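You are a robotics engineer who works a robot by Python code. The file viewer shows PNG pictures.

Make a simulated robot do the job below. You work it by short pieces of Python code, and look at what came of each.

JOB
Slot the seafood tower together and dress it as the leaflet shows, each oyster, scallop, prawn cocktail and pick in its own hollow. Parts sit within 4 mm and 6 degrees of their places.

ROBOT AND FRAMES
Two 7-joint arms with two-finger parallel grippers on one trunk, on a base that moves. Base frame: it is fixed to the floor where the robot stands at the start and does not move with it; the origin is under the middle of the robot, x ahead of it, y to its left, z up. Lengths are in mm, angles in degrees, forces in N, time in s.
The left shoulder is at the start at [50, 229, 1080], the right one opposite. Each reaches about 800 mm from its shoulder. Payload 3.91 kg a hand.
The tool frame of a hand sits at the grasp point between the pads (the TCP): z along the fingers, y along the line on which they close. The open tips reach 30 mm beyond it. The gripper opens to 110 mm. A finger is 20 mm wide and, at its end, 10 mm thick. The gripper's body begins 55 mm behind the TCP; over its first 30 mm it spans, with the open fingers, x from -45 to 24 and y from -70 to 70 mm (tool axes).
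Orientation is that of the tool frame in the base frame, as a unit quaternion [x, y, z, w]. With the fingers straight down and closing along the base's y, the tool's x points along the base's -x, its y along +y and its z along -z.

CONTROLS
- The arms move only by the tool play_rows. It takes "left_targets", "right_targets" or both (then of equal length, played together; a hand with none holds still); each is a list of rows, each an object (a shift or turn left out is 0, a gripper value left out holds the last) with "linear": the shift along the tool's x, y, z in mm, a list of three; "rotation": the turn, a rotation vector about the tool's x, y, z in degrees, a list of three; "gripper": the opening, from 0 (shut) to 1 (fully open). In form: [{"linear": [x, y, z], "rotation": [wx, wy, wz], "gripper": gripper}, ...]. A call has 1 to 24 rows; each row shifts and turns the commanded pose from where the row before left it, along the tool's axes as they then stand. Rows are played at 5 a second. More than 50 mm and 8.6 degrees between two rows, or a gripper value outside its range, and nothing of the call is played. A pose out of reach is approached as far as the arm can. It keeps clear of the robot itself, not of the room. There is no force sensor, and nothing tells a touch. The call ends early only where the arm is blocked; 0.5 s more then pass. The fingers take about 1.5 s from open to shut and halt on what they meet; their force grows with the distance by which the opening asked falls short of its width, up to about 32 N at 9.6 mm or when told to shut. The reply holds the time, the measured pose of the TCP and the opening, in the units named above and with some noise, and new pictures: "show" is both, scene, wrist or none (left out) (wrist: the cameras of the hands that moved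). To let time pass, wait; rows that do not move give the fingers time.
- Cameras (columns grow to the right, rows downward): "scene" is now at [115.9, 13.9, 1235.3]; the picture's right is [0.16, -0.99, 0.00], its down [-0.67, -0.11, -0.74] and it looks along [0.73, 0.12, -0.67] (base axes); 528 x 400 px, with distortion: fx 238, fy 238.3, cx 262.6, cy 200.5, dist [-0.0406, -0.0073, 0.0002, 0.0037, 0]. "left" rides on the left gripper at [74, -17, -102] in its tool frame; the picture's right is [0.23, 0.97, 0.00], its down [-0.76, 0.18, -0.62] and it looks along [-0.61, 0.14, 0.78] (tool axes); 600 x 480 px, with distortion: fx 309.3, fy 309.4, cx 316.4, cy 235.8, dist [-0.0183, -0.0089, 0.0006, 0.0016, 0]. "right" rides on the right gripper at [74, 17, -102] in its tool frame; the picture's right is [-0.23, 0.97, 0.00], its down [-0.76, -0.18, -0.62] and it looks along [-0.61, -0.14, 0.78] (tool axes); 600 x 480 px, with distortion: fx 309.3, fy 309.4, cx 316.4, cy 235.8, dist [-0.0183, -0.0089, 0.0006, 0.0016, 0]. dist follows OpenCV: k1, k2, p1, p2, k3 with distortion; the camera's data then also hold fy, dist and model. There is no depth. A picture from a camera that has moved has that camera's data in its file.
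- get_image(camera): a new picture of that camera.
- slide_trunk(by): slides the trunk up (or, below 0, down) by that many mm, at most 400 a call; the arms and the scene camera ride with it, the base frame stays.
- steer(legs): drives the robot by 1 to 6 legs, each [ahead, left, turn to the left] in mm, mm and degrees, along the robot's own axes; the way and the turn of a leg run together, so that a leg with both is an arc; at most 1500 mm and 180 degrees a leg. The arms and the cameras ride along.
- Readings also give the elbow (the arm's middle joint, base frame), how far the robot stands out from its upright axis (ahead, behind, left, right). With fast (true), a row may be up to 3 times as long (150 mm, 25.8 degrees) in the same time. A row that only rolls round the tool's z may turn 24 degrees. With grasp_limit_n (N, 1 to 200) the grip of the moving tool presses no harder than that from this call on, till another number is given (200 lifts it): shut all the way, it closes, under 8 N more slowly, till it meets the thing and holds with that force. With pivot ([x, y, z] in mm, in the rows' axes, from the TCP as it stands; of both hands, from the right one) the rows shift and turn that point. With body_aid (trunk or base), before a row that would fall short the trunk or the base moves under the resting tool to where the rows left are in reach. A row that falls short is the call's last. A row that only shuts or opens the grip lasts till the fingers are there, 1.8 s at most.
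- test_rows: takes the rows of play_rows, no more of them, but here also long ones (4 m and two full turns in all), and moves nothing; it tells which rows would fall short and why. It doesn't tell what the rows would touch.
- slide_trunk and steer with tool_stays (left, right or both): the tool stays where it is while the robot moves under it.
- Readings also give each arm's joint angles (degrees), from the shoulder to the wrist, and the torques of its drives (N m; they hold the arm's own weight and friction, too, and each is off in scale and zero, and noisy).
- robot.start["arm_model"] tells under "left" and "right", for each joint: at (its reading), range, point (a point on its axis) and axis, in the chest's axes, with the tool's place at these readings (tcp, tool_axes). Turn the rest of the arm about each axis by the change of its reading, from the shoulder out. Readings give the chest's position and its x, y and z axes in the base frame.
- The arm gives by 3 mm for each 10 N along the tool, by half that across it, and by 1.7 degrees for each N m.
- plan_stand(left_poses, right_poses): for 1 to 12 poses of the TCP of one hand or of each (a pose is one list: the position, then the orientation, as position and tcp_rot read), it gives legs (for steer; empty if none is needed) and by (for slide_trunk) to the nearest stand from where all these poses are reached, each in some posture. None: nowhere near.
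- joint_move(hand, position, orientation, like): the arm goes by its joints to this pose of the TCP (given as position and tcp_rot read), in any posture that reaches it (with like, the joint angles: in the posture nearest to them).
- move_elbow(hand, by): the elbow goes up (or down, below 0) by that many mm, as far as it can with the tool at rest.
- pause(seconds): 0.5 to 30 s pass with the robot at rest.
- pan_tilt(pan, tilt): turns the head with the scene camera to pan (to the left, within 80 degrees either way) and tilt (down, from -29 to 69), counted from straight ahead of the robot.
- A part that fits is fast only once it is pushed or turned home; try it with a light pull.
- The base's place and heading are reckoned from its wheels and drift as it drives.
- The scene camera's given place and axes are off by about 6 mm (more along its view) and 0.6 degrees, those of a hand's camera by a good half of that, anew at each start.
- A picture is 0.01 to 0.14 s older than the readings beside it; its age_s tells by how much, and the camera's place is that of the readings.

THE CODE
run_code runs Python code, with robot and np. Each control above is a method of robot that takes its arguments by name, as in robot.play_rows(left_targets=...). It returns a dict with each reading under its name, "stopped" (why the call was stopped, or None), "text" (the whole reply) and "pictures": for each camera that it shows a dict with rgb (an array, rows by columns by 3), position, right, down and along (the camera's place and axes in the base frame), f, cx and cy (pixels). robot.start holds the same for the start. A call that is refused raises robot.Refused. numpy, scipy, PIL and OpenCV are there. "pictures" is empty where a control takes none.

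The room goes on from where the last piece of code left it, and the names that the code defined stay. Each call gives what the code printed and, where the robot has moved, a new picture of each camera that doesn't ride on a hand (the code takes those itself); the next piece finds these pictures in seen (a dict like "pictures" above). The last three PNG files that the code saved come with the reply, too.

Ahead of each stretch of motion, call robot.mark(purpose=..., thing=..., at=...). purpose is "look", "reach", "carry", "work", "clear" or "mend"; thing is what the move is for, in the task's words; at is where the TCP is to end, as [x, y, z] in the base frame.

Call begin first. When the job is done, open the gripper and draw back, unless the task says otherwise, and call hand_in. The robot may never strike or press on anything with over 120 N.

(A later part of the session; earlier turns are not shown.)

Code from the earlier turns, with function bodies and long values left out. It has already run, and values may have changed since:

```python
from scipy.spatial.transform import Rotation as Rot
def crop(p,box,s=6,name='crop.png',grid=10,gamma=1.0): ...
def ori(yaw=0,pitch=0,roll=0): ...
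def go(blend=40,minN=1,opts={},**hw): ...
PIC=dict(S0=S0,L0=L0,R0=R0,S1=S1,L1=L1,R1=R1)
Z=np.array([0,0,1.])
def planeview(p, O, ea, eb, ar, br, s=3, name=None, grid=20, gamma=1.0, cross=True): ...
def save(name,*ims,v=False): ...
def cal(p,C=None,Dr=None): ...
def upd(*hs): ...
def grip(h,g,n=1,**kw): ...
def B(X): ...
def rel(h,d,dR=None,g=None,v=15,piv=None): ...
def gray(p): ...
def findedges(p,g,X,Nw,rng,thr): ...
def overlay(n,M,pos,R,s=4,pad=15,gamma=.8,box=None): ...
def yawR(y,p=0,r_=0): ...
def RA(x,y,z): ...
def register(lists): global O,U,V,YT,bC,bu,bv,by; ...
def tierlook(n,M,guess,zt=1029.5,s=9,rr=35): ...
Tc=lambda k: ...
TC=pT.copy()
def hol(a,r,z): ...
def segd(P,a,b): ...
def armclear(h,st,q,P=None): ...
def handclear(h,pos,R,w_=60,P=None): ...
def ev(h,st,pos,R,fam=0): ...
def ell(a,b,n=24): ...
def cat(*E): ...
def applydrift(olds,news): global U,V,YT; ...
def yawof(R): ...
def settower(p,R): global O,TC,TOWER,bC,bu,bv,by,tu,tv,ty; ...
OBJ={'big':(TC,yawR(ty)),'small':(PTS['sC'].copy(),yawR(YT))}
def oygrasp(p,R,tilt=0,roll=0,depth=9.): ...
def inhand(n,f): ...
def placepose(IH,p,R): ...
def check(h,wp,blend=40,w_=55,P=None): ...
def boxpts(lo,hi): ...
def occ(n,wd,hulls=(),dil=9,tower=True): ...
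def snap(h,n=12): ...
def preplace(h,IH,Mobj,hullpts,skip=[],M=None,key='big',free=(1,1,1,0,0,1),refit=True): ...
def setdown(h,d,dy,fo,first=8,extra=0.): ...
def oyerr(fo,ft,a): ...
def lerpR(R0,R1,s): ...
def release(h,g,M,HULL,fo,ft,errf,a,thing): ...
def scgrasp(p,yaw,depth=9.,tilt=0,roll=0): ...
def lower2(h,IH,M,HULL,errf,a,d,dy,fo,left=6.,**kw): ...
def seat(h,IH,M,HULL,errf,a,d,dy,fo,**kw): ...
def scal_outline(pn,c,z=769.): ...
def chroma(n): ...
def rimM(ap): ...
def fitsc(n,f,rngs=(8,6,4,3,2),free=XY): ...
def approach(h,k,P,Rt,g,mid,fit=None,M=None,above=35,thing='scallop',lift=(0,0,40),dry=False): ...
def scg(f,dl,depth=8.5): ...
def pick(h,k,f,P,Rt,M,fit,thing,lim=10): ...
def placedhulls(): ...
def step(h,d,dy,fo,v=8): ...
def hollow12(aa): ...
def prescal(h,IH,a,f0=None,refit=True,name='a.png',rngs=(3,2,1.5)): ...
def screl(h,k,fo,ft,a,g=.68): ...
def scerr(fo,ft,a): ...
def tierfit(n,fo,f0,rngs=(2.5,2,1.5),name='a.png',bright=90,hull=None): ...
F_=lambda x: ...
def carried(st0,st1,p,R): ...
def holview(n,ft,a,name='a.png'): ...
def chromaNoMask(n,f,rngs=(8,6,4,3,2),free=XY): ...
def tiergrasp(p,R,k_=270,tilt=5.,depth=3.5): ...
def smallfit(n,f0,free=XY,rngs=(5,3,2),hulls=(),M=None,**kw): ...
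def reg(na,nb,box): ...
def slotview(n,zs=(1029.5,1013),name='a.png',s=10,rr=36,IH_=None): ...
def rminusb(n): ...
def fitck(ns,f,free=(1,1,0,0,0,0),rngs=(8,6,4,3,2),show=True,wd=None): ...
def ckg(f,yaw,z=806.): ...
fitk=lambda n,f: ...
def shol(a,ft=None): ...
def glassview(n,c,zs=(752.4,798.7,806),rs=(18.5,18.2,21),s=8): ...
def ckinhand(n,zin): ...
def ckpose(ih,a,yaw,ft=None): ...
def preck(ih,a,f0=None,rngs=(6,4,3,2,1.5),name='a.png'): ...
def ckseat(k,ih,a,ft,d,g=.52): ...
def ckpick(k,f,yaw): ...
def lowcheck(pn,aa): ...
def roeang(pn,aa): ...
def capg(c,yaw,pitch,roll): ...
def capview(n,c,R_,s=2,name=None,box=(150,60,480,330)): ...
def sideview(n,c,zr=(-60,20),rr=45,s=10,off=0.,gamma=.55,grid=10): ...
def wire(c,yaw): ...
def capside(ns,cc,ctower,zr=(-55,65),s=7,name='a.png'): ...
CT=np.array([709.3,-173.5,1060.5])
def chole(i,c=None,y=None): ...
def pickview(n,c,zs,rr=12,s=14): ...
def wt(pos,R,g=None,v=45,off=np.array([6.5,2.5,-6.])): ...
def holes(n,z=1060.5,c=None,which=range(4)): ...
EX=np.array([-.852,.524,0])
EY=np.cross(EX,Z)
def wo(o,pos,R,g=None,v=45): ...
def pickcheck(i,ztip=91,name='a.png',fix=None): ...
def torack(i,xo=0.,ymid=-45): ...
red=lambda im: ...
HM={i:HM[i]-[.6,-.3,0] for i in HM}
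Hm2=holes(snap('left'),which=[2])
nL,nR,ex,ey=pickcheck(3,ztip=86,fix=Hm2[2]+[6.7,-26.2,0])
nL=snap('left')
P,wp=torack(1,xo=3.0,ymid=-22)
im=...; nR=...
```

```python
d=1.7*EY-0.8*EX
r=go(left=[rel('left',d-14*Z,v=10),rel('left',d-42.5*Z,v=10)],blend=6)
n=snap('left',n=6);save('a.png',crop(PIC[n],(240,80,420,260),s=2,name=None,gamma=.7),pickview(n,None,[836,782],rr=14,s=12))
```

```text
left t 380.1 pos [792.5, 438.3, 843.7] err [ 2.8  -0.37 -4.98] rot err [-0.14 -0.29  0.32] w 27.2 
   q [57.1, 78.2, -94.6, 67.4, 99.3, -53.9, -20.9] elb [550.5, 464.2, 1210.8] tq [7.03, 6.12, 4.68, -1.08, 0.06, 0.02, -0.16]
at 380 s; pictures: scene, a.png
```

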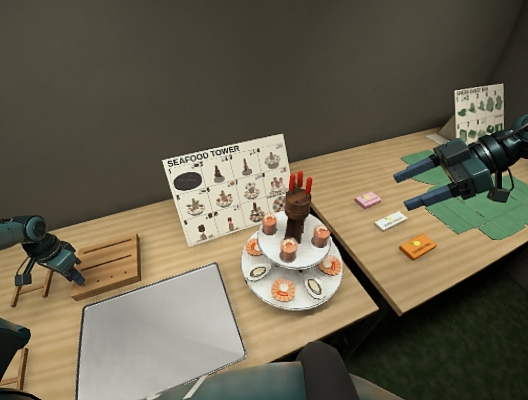

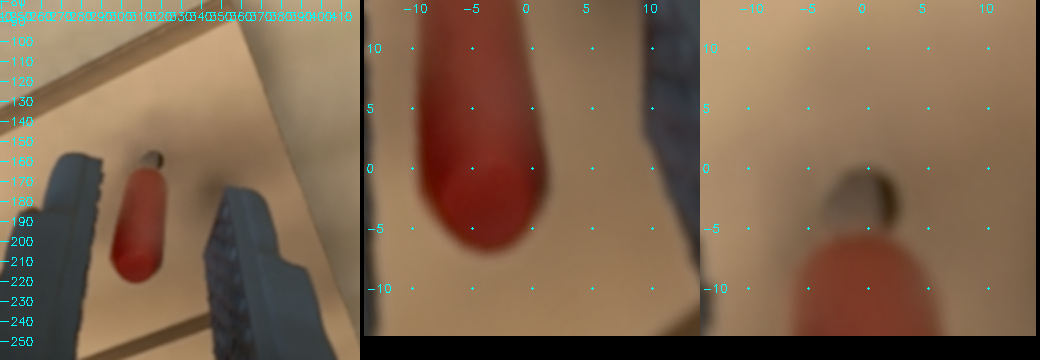

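```python
r=grip('left',0,grasp_limit_n=10)
n=snap('left',n=6);save('b.png',pickview(n,None,[836,794,782],rr=10,s=14))
R2=ori(-38)
OFF_t=(np.array([4.2,0.6,-3.8]),Rot.from_rotvec([-.25,-.3,.2],degrees=True))
hov=HM[2]*[1,1,0]+Z*1158.5-R2.apply([-3.1,0,0])
wp=[rel('left',[0,0,20],v=12),rel('left',[0,0,70],v=25),wo(OFF_t,[755,310,1060],ori(-33)),wo(OFF_t,[690,10,1170],ori(-37)),wo(OFF_t,hov+[-2,6,12],R2,v=35),wo(OFF_t,hov,R2,v=8)]
ok=check('left',wp,blend=40,w_=11);print(ok)
if ok and 9<r['left_opening']<13 if 'left_opening' in r else ok:
    robot.mark(purpose='carry',thing='pick',at=[float(hov[0]),float(hov[1]),1124.])
    r=go(left=wp,blend=40)
    nL,nR,ex,ey=pickcheck(2,ztip=87.5)
```

```text
left t 381.4 pos [792.4, 438.4, 843.6] err [ 2.7  -0.27 -5.08] rot err [-0.14 -0.29  0.32] w 11.0 
   q [57.1, 78.2, -94.6, 67.4, 99.3, -53.9, -20.9] elb [550.5, 464.2, 1210.8] tq [7.31, 6.46, 4.66, -0.77, -0.05, -0.05, -0.11]
hand [477. 477. 477. 474. 451. 425. 402. 382. 359. 331. 297. 266. 240. 218. 203. 183. 160. 139. 125. 118. 113. 107. 104.] 
arm [469. 471. 475. 478. 465. 450. 438. 430. 417. 399. 383. 372. 357. 343. 332. 321. 309. 298. 290. 283. 276. 271. 269.] 
margin 9.0 err 0.0 q [  97.   11.  -83.   75.   95. -100.   50.]
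23 every row is in reach
True
left t 386.5 pos [688.2, -164.0, 1158.3] err [ 2.04 -1.51 -4.  ] rot err [-0.25 -0.3   0.03] w 11.0 
   q [99.1, 11.1, -85.1, 74.4, 96.8, -98.8, 50.2] elb [660.2, 130.0, 1297.8] tq [16.24, 0.46, 6.38, -0.3, -0.01, 0.01, -0.11]
2 [ 693.5 -162.  1060.5] dia 6.4
L207 tcp [ 690.  -161.7 1159.6] axis rel hole (ey,ex) [-1.7  2.8] ex [-0.79  0.62  0.  ] ey [ 0.62  0.79 -0.  ]
side right = [ 0.92 -0.39  0.  ]
at 386 s; pictures: scene, b.png, a.png
```

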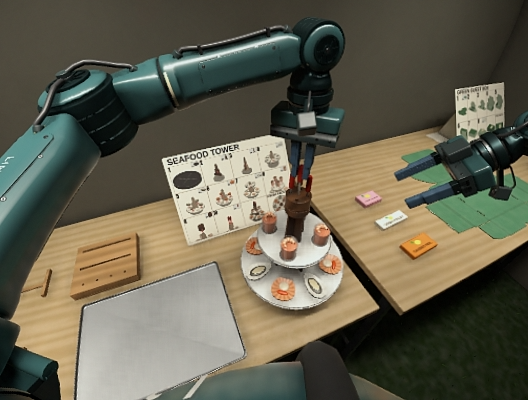

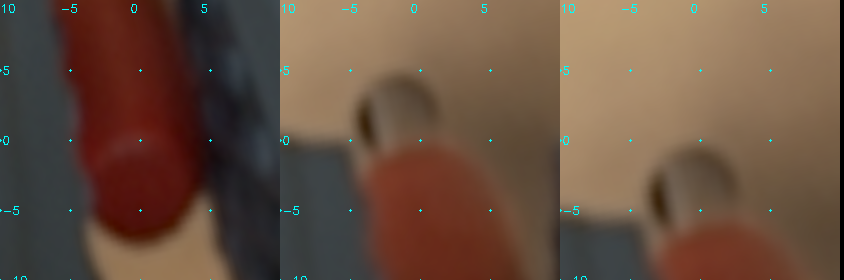

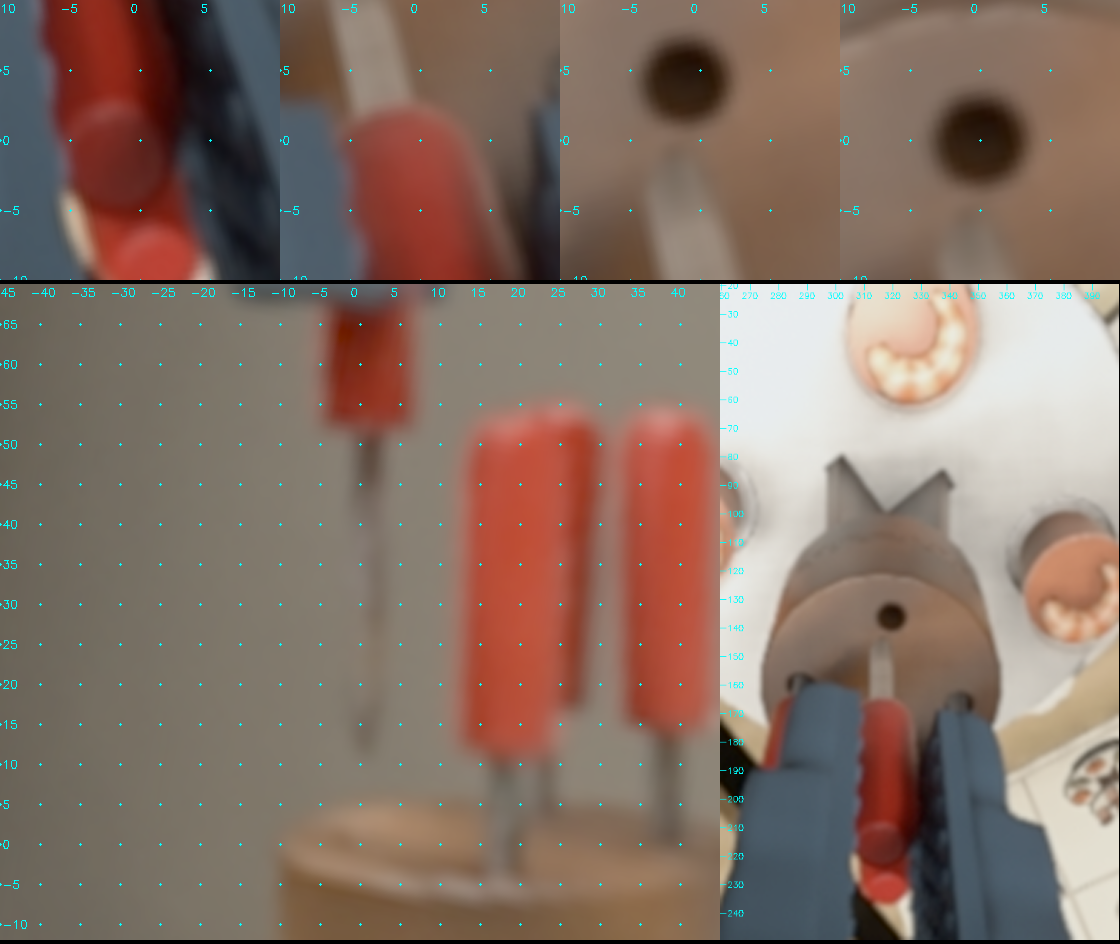

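```python
h2=holes(nL,which=[2])[2]
r=go(left=[rel('left',1.5*ey+1.1*ex-7.5*Z,v=5)])
nL,nR,ex,ey=pickcheck(2,ztip=88,fix=h2)
```

```text
2 [ 693.5 -162.  1060.5] dia 6.4
left t 387.1 pos [688.8, -162.4, 1150.3] err [ 2.58 -1.77 -4.5 ] rot err [-0.25 -0.3   0.03] w 11.0 
   q [98.3, 11.6, -85.4, 75.3, 96.3, -98.2, 50.4] elb [658.7, 134.6, 1295.4] tq [15.97, 0.06, 6.32, -0.62, -0.02, 0.0, -0.12]
2 [ 693.9 -162.8 1060.5] dia 6.0
L209 tcp [ 690.7 -160.9 1151.9] axis rel hole (ey,ex) [-0.7  2.6] ex [-0.79  0.62  0.  ] ey [ 0.62  0.79 -0.  ]
side right = [ 0.92 -0.39  0.  ]
at 387 s; pictures: scene, a.png
```

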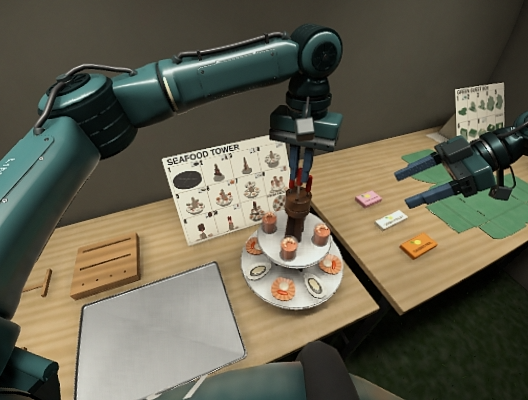

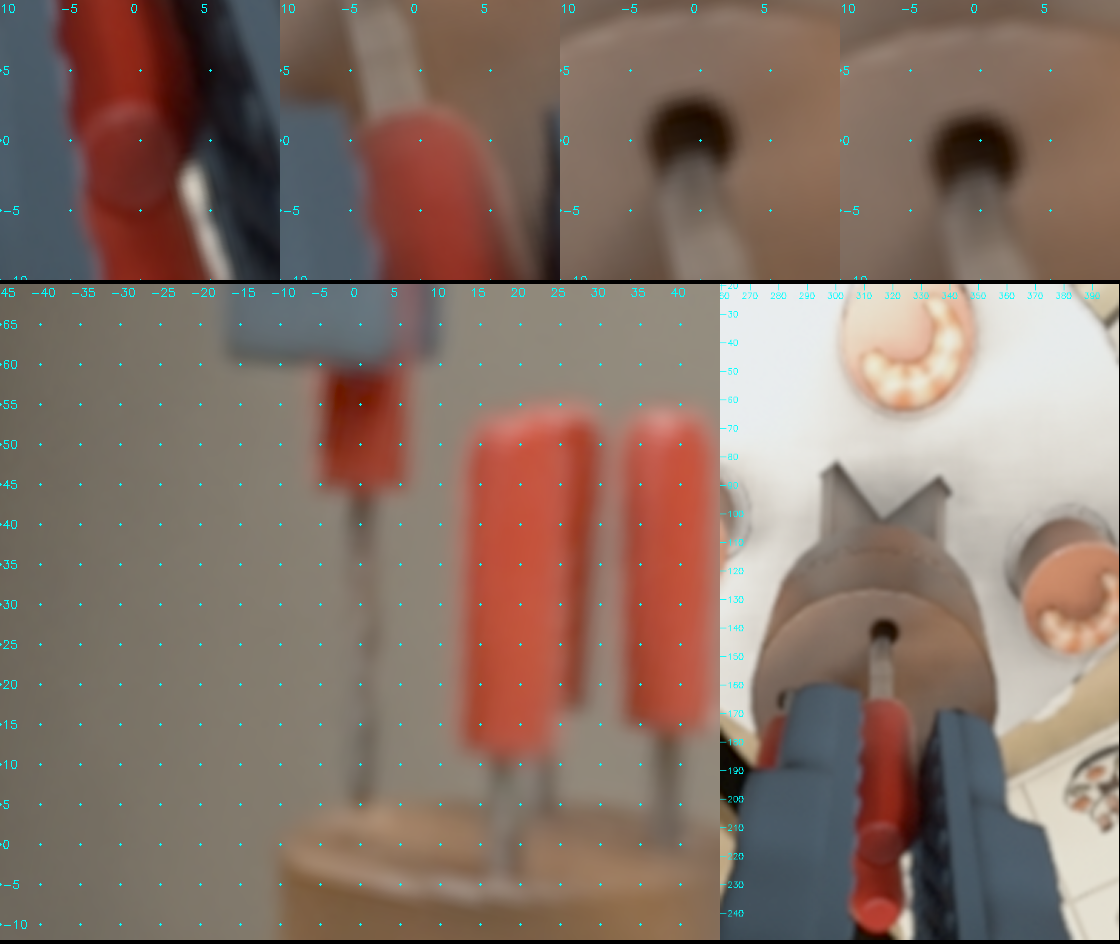

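```python
r=go(left=[rel('left',0.8*ex+0.4*ey-3*Z,v=4),rel('left',0.8*ex+0.4*ey-28*Z,v=7)],blend=2)
nL=snap('left');nR=snap('right')
im,h_,r_=sideview(nR,h2,zr=(-12,70),rr=50,s=8,gamma=.5,grid=5)
save('a.png',crop(PIC[nL],(230,70,410,250),s=4,name=None,gamma=.7),im)
```

```text
left t 388.6 pos [689.1, -161.0, 1123.0] err [ 3.27 -1.18 -3.8 ] rot err [-0.36 -0.26  0.03] w 11.1 
   q [95.5, 12.5, -86.4, 77.1, 94.2, -95.8, 51.0] elb [663.7, 139.2, 1279.7] tq [15.84, -0.21, 6.14, -0.4, -0.05, -0.12, -0.15]
at 389 s; pictures: scene, a.png
```

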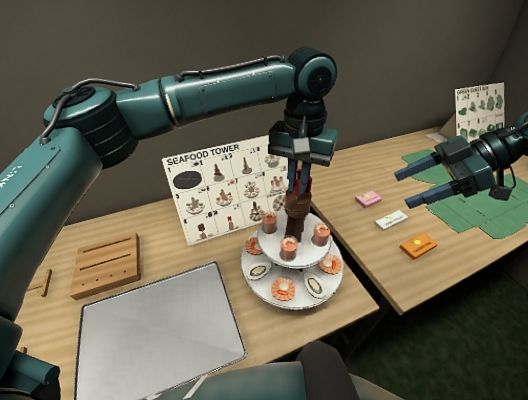

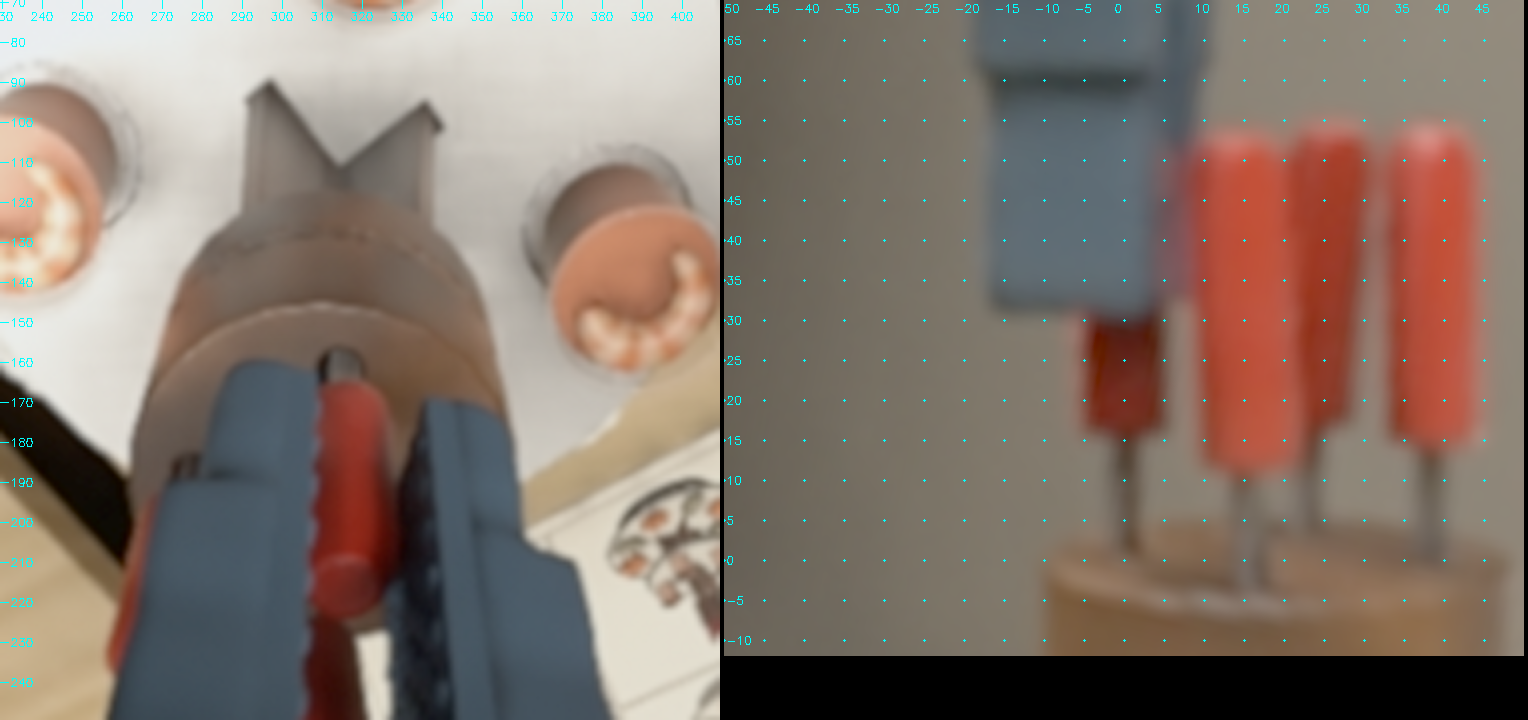

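```python
fin=np.array([640.,0.,1165.])
robot.mark(purpose='clear',thing='pick',at=fin.tolist())
r=grip('left',0.19)
wp=[rel('left',[0,0,26],v=12),rel('left',[-1,0.6,52],v=20),wo(OFF_t,[675,-120,1174],ori(-44),.35,v=30),wo(OFF_t,fin,ori(-62),.8,v=35)]
if check('left',wp,blend=14,w_=26):
    r=go(left=wp,blend=14)
    nL=snap('left');nR=snap('right')
    save('a.png',PIC[nL]['rgb'],PIC[nR]['rgb'][::-1,::-1].copy())
    ims=[]
    for n in(nL,nR):
        im,h_,r_=sideview(n,CT,zr=(-50,70),rr=45,s=7,gamma=.55,grid=10);ims.append(im);print(n,r_.round(2))
    save('b.png',*ims)
```

```text
left t 389.2 pos [689.2, -161.0, 1122.9] err [ 3.37 -1.18 -3.9 ] rot err [-0.14 -0.34  0.28] w 21.1 
   q [95.5, 12.5, -86.4, 77.1, 94.2, -95.8, 51.0] elb [663.7, 139.2, 1279.7] tq [16.07, -0.5, 6.23, -0.48, 0.02, -0.07, -0.13]
hand [ 75.  87. 100. 118. 125. 134. 149. 169. 188. 194.] 
arm [243. 253. 266. 283. 290. 294. 299. 307. 315. 320.] 
margin 15.0 err 0.0 q [ 102.   41.  -83.  114.  105. -100.   36.]
10 every row is in reach
left t 391.6 pos [640.1, -0.4, 1163.0] err [ 4.3  0.2 -5.8] rot err [-0.13 -0.1   0.04] w 87.6 
   q [97.9, 41.1, -79.4, 114.2, 102.1, -101.9, 36.8] elb [663.4, 292.9, 1287.0] tq [12.81, -1.36, 5.86, -1.3, 0.08, -0.14, -0.08]
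L213 [-0.89 -0.45  0.  ]
R214 [ 0.9  -0.44  0.  ]
at 392 s; pictures: scene, a.png, b.png
```

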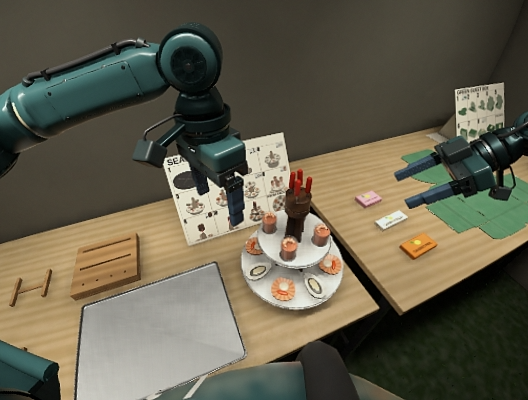

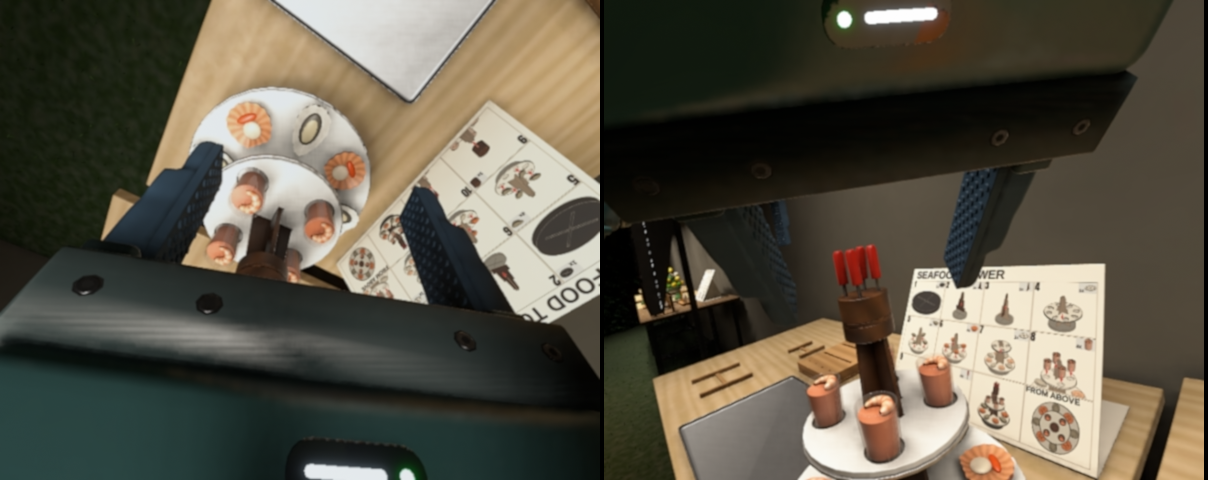

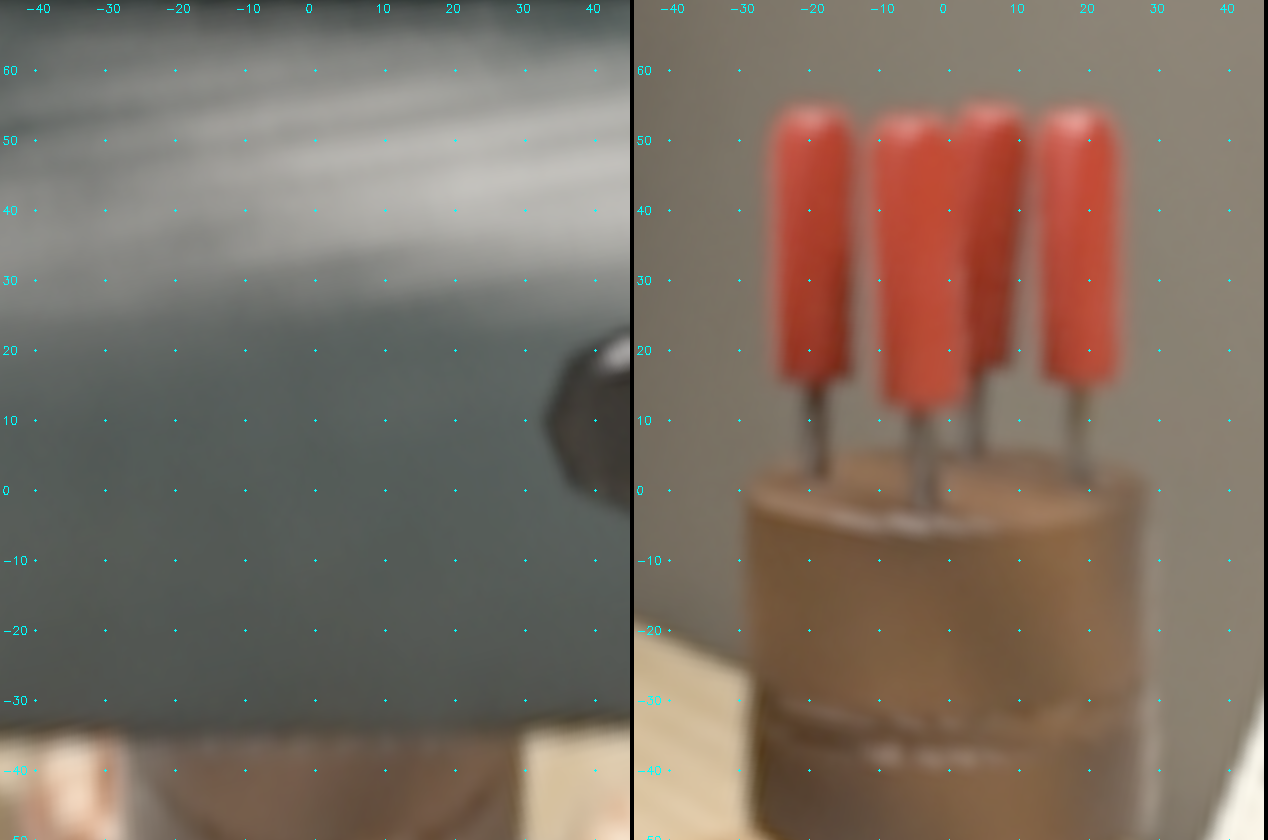

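```python
nS=snap('scene',n=16)
a=crop(PIC[nS],(232,158,358,318),s=6,name=None,grid=0,gamma=.85)
b=crop(PIC[nR]['rgb'][::-1,::-1].copy(),(185,230,425,480),s=4,name=None,grid=0,gamma=.7)
save('a.png',a,b)
c=crop(PIC[nR]['rgb'][::-1,::-1].copy(),(360,370,500,475),s=7,name=None,grid=0,gamma=.9)
d=crop(PIC[nL]['rgb'][::-1,::-1].copy(),(215,185,425,405),s=4,name=None,grid=0,gamma=.9)
save('b.png',c,d)
im,h_,r_=sideview(nS,CT,zr=(-50,70),rr=45,s=7,gamma=.7,grid=10);print(r_)
e=planeview(cal(nL),np.r_[TC[:2],860.] if np.ndim(TC) else TC,[0,-1,0],[1,0,0],(-170,170),(-170,170),s=2.4,grid=0)
save('c.png',im,e);print(OBJ.keys() if hasattr(OBJ,'keys') else OBJ)
```

```text
[-0.42 -0.91  0.  ]
dict_keys(['big', 'small', 'o1', 'o2', 'o3', 'o4', 's1', 's2', 's3', 's4', 'c1', 'c2', 'c3', 'c4'])
at 392 s; pictures: a.png, b.png, c.png
```

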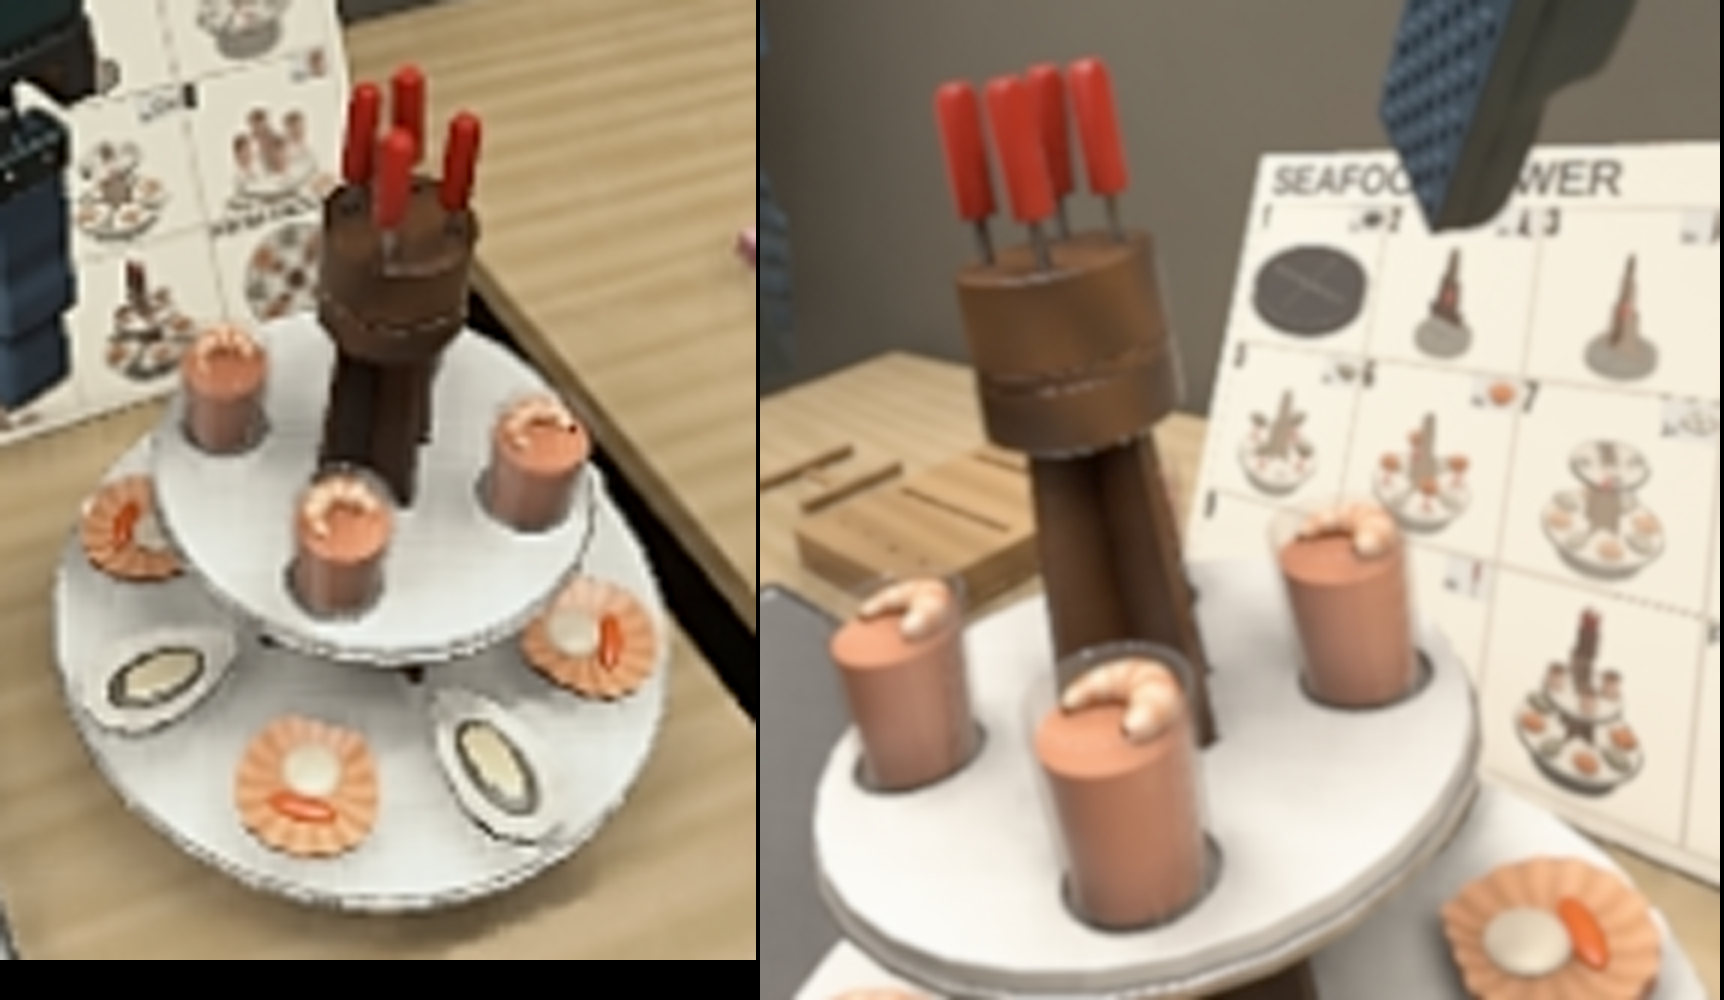

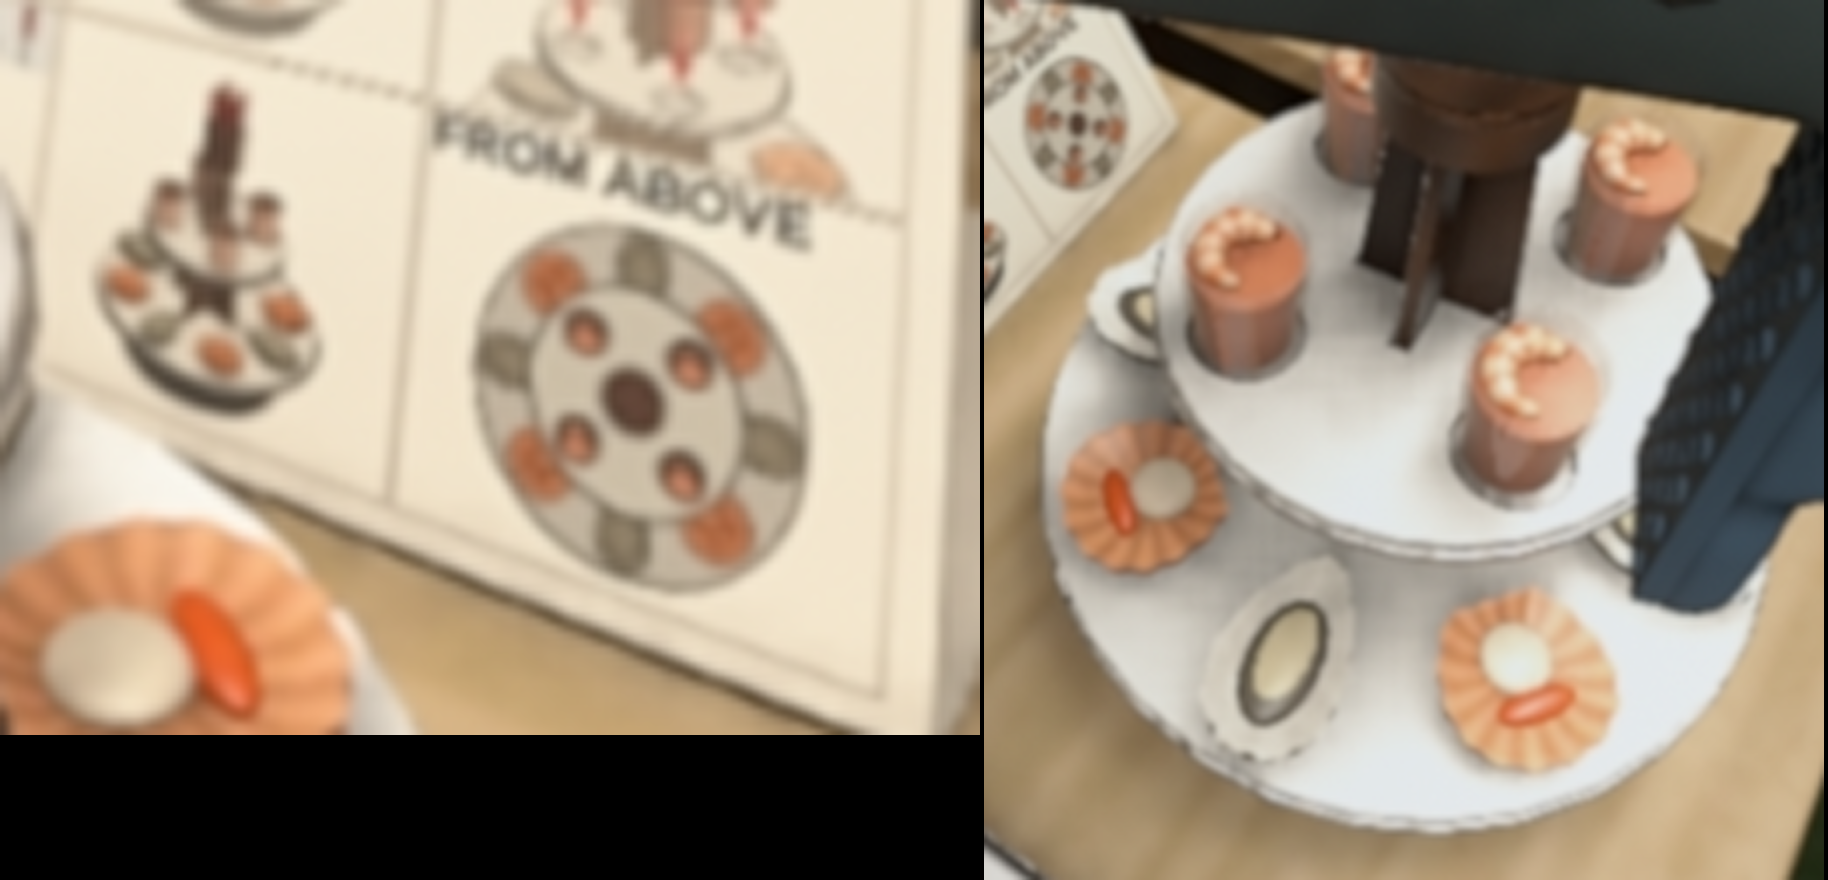

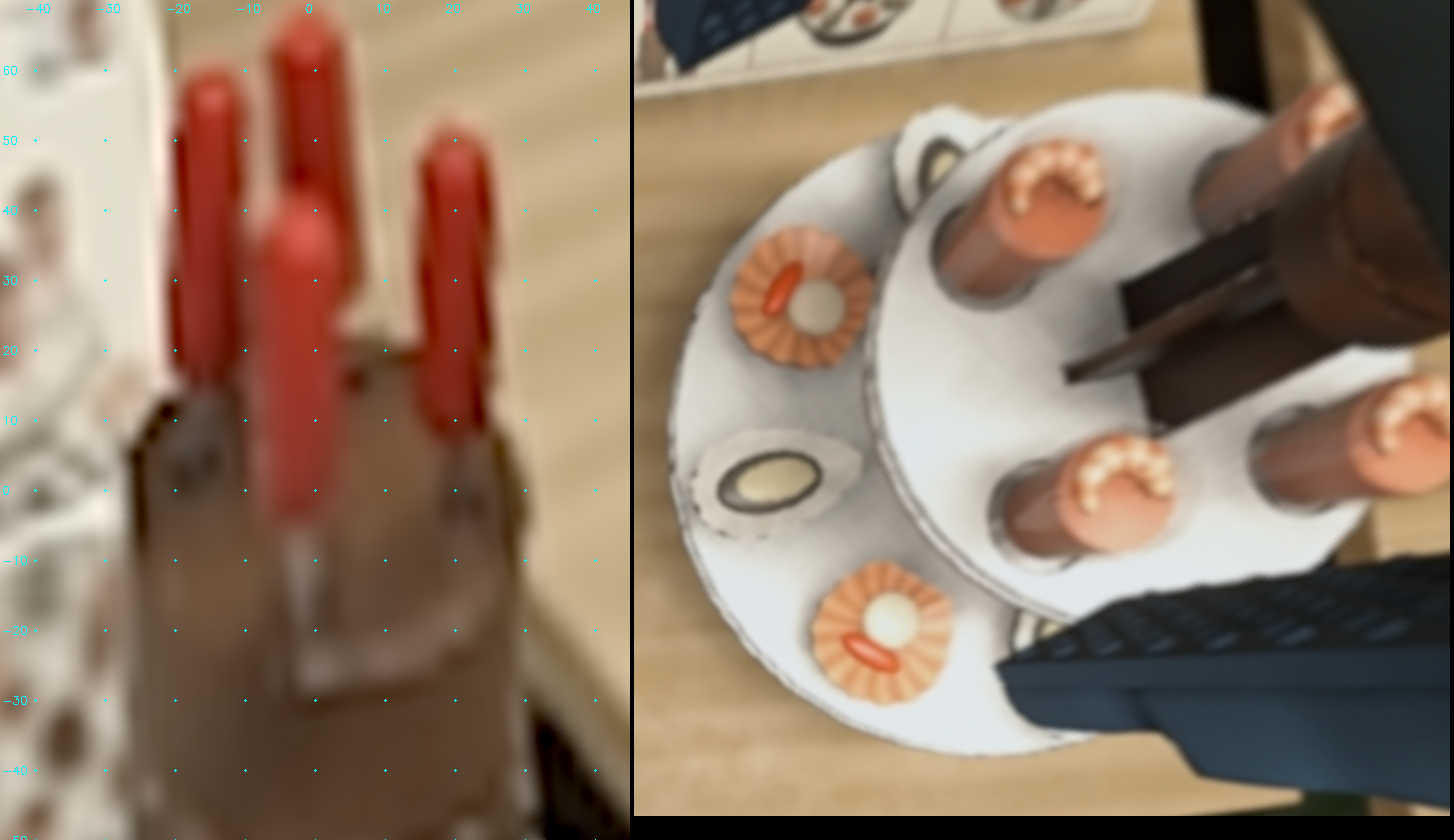

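Request:
hand_in()

```text
Handed in.
```

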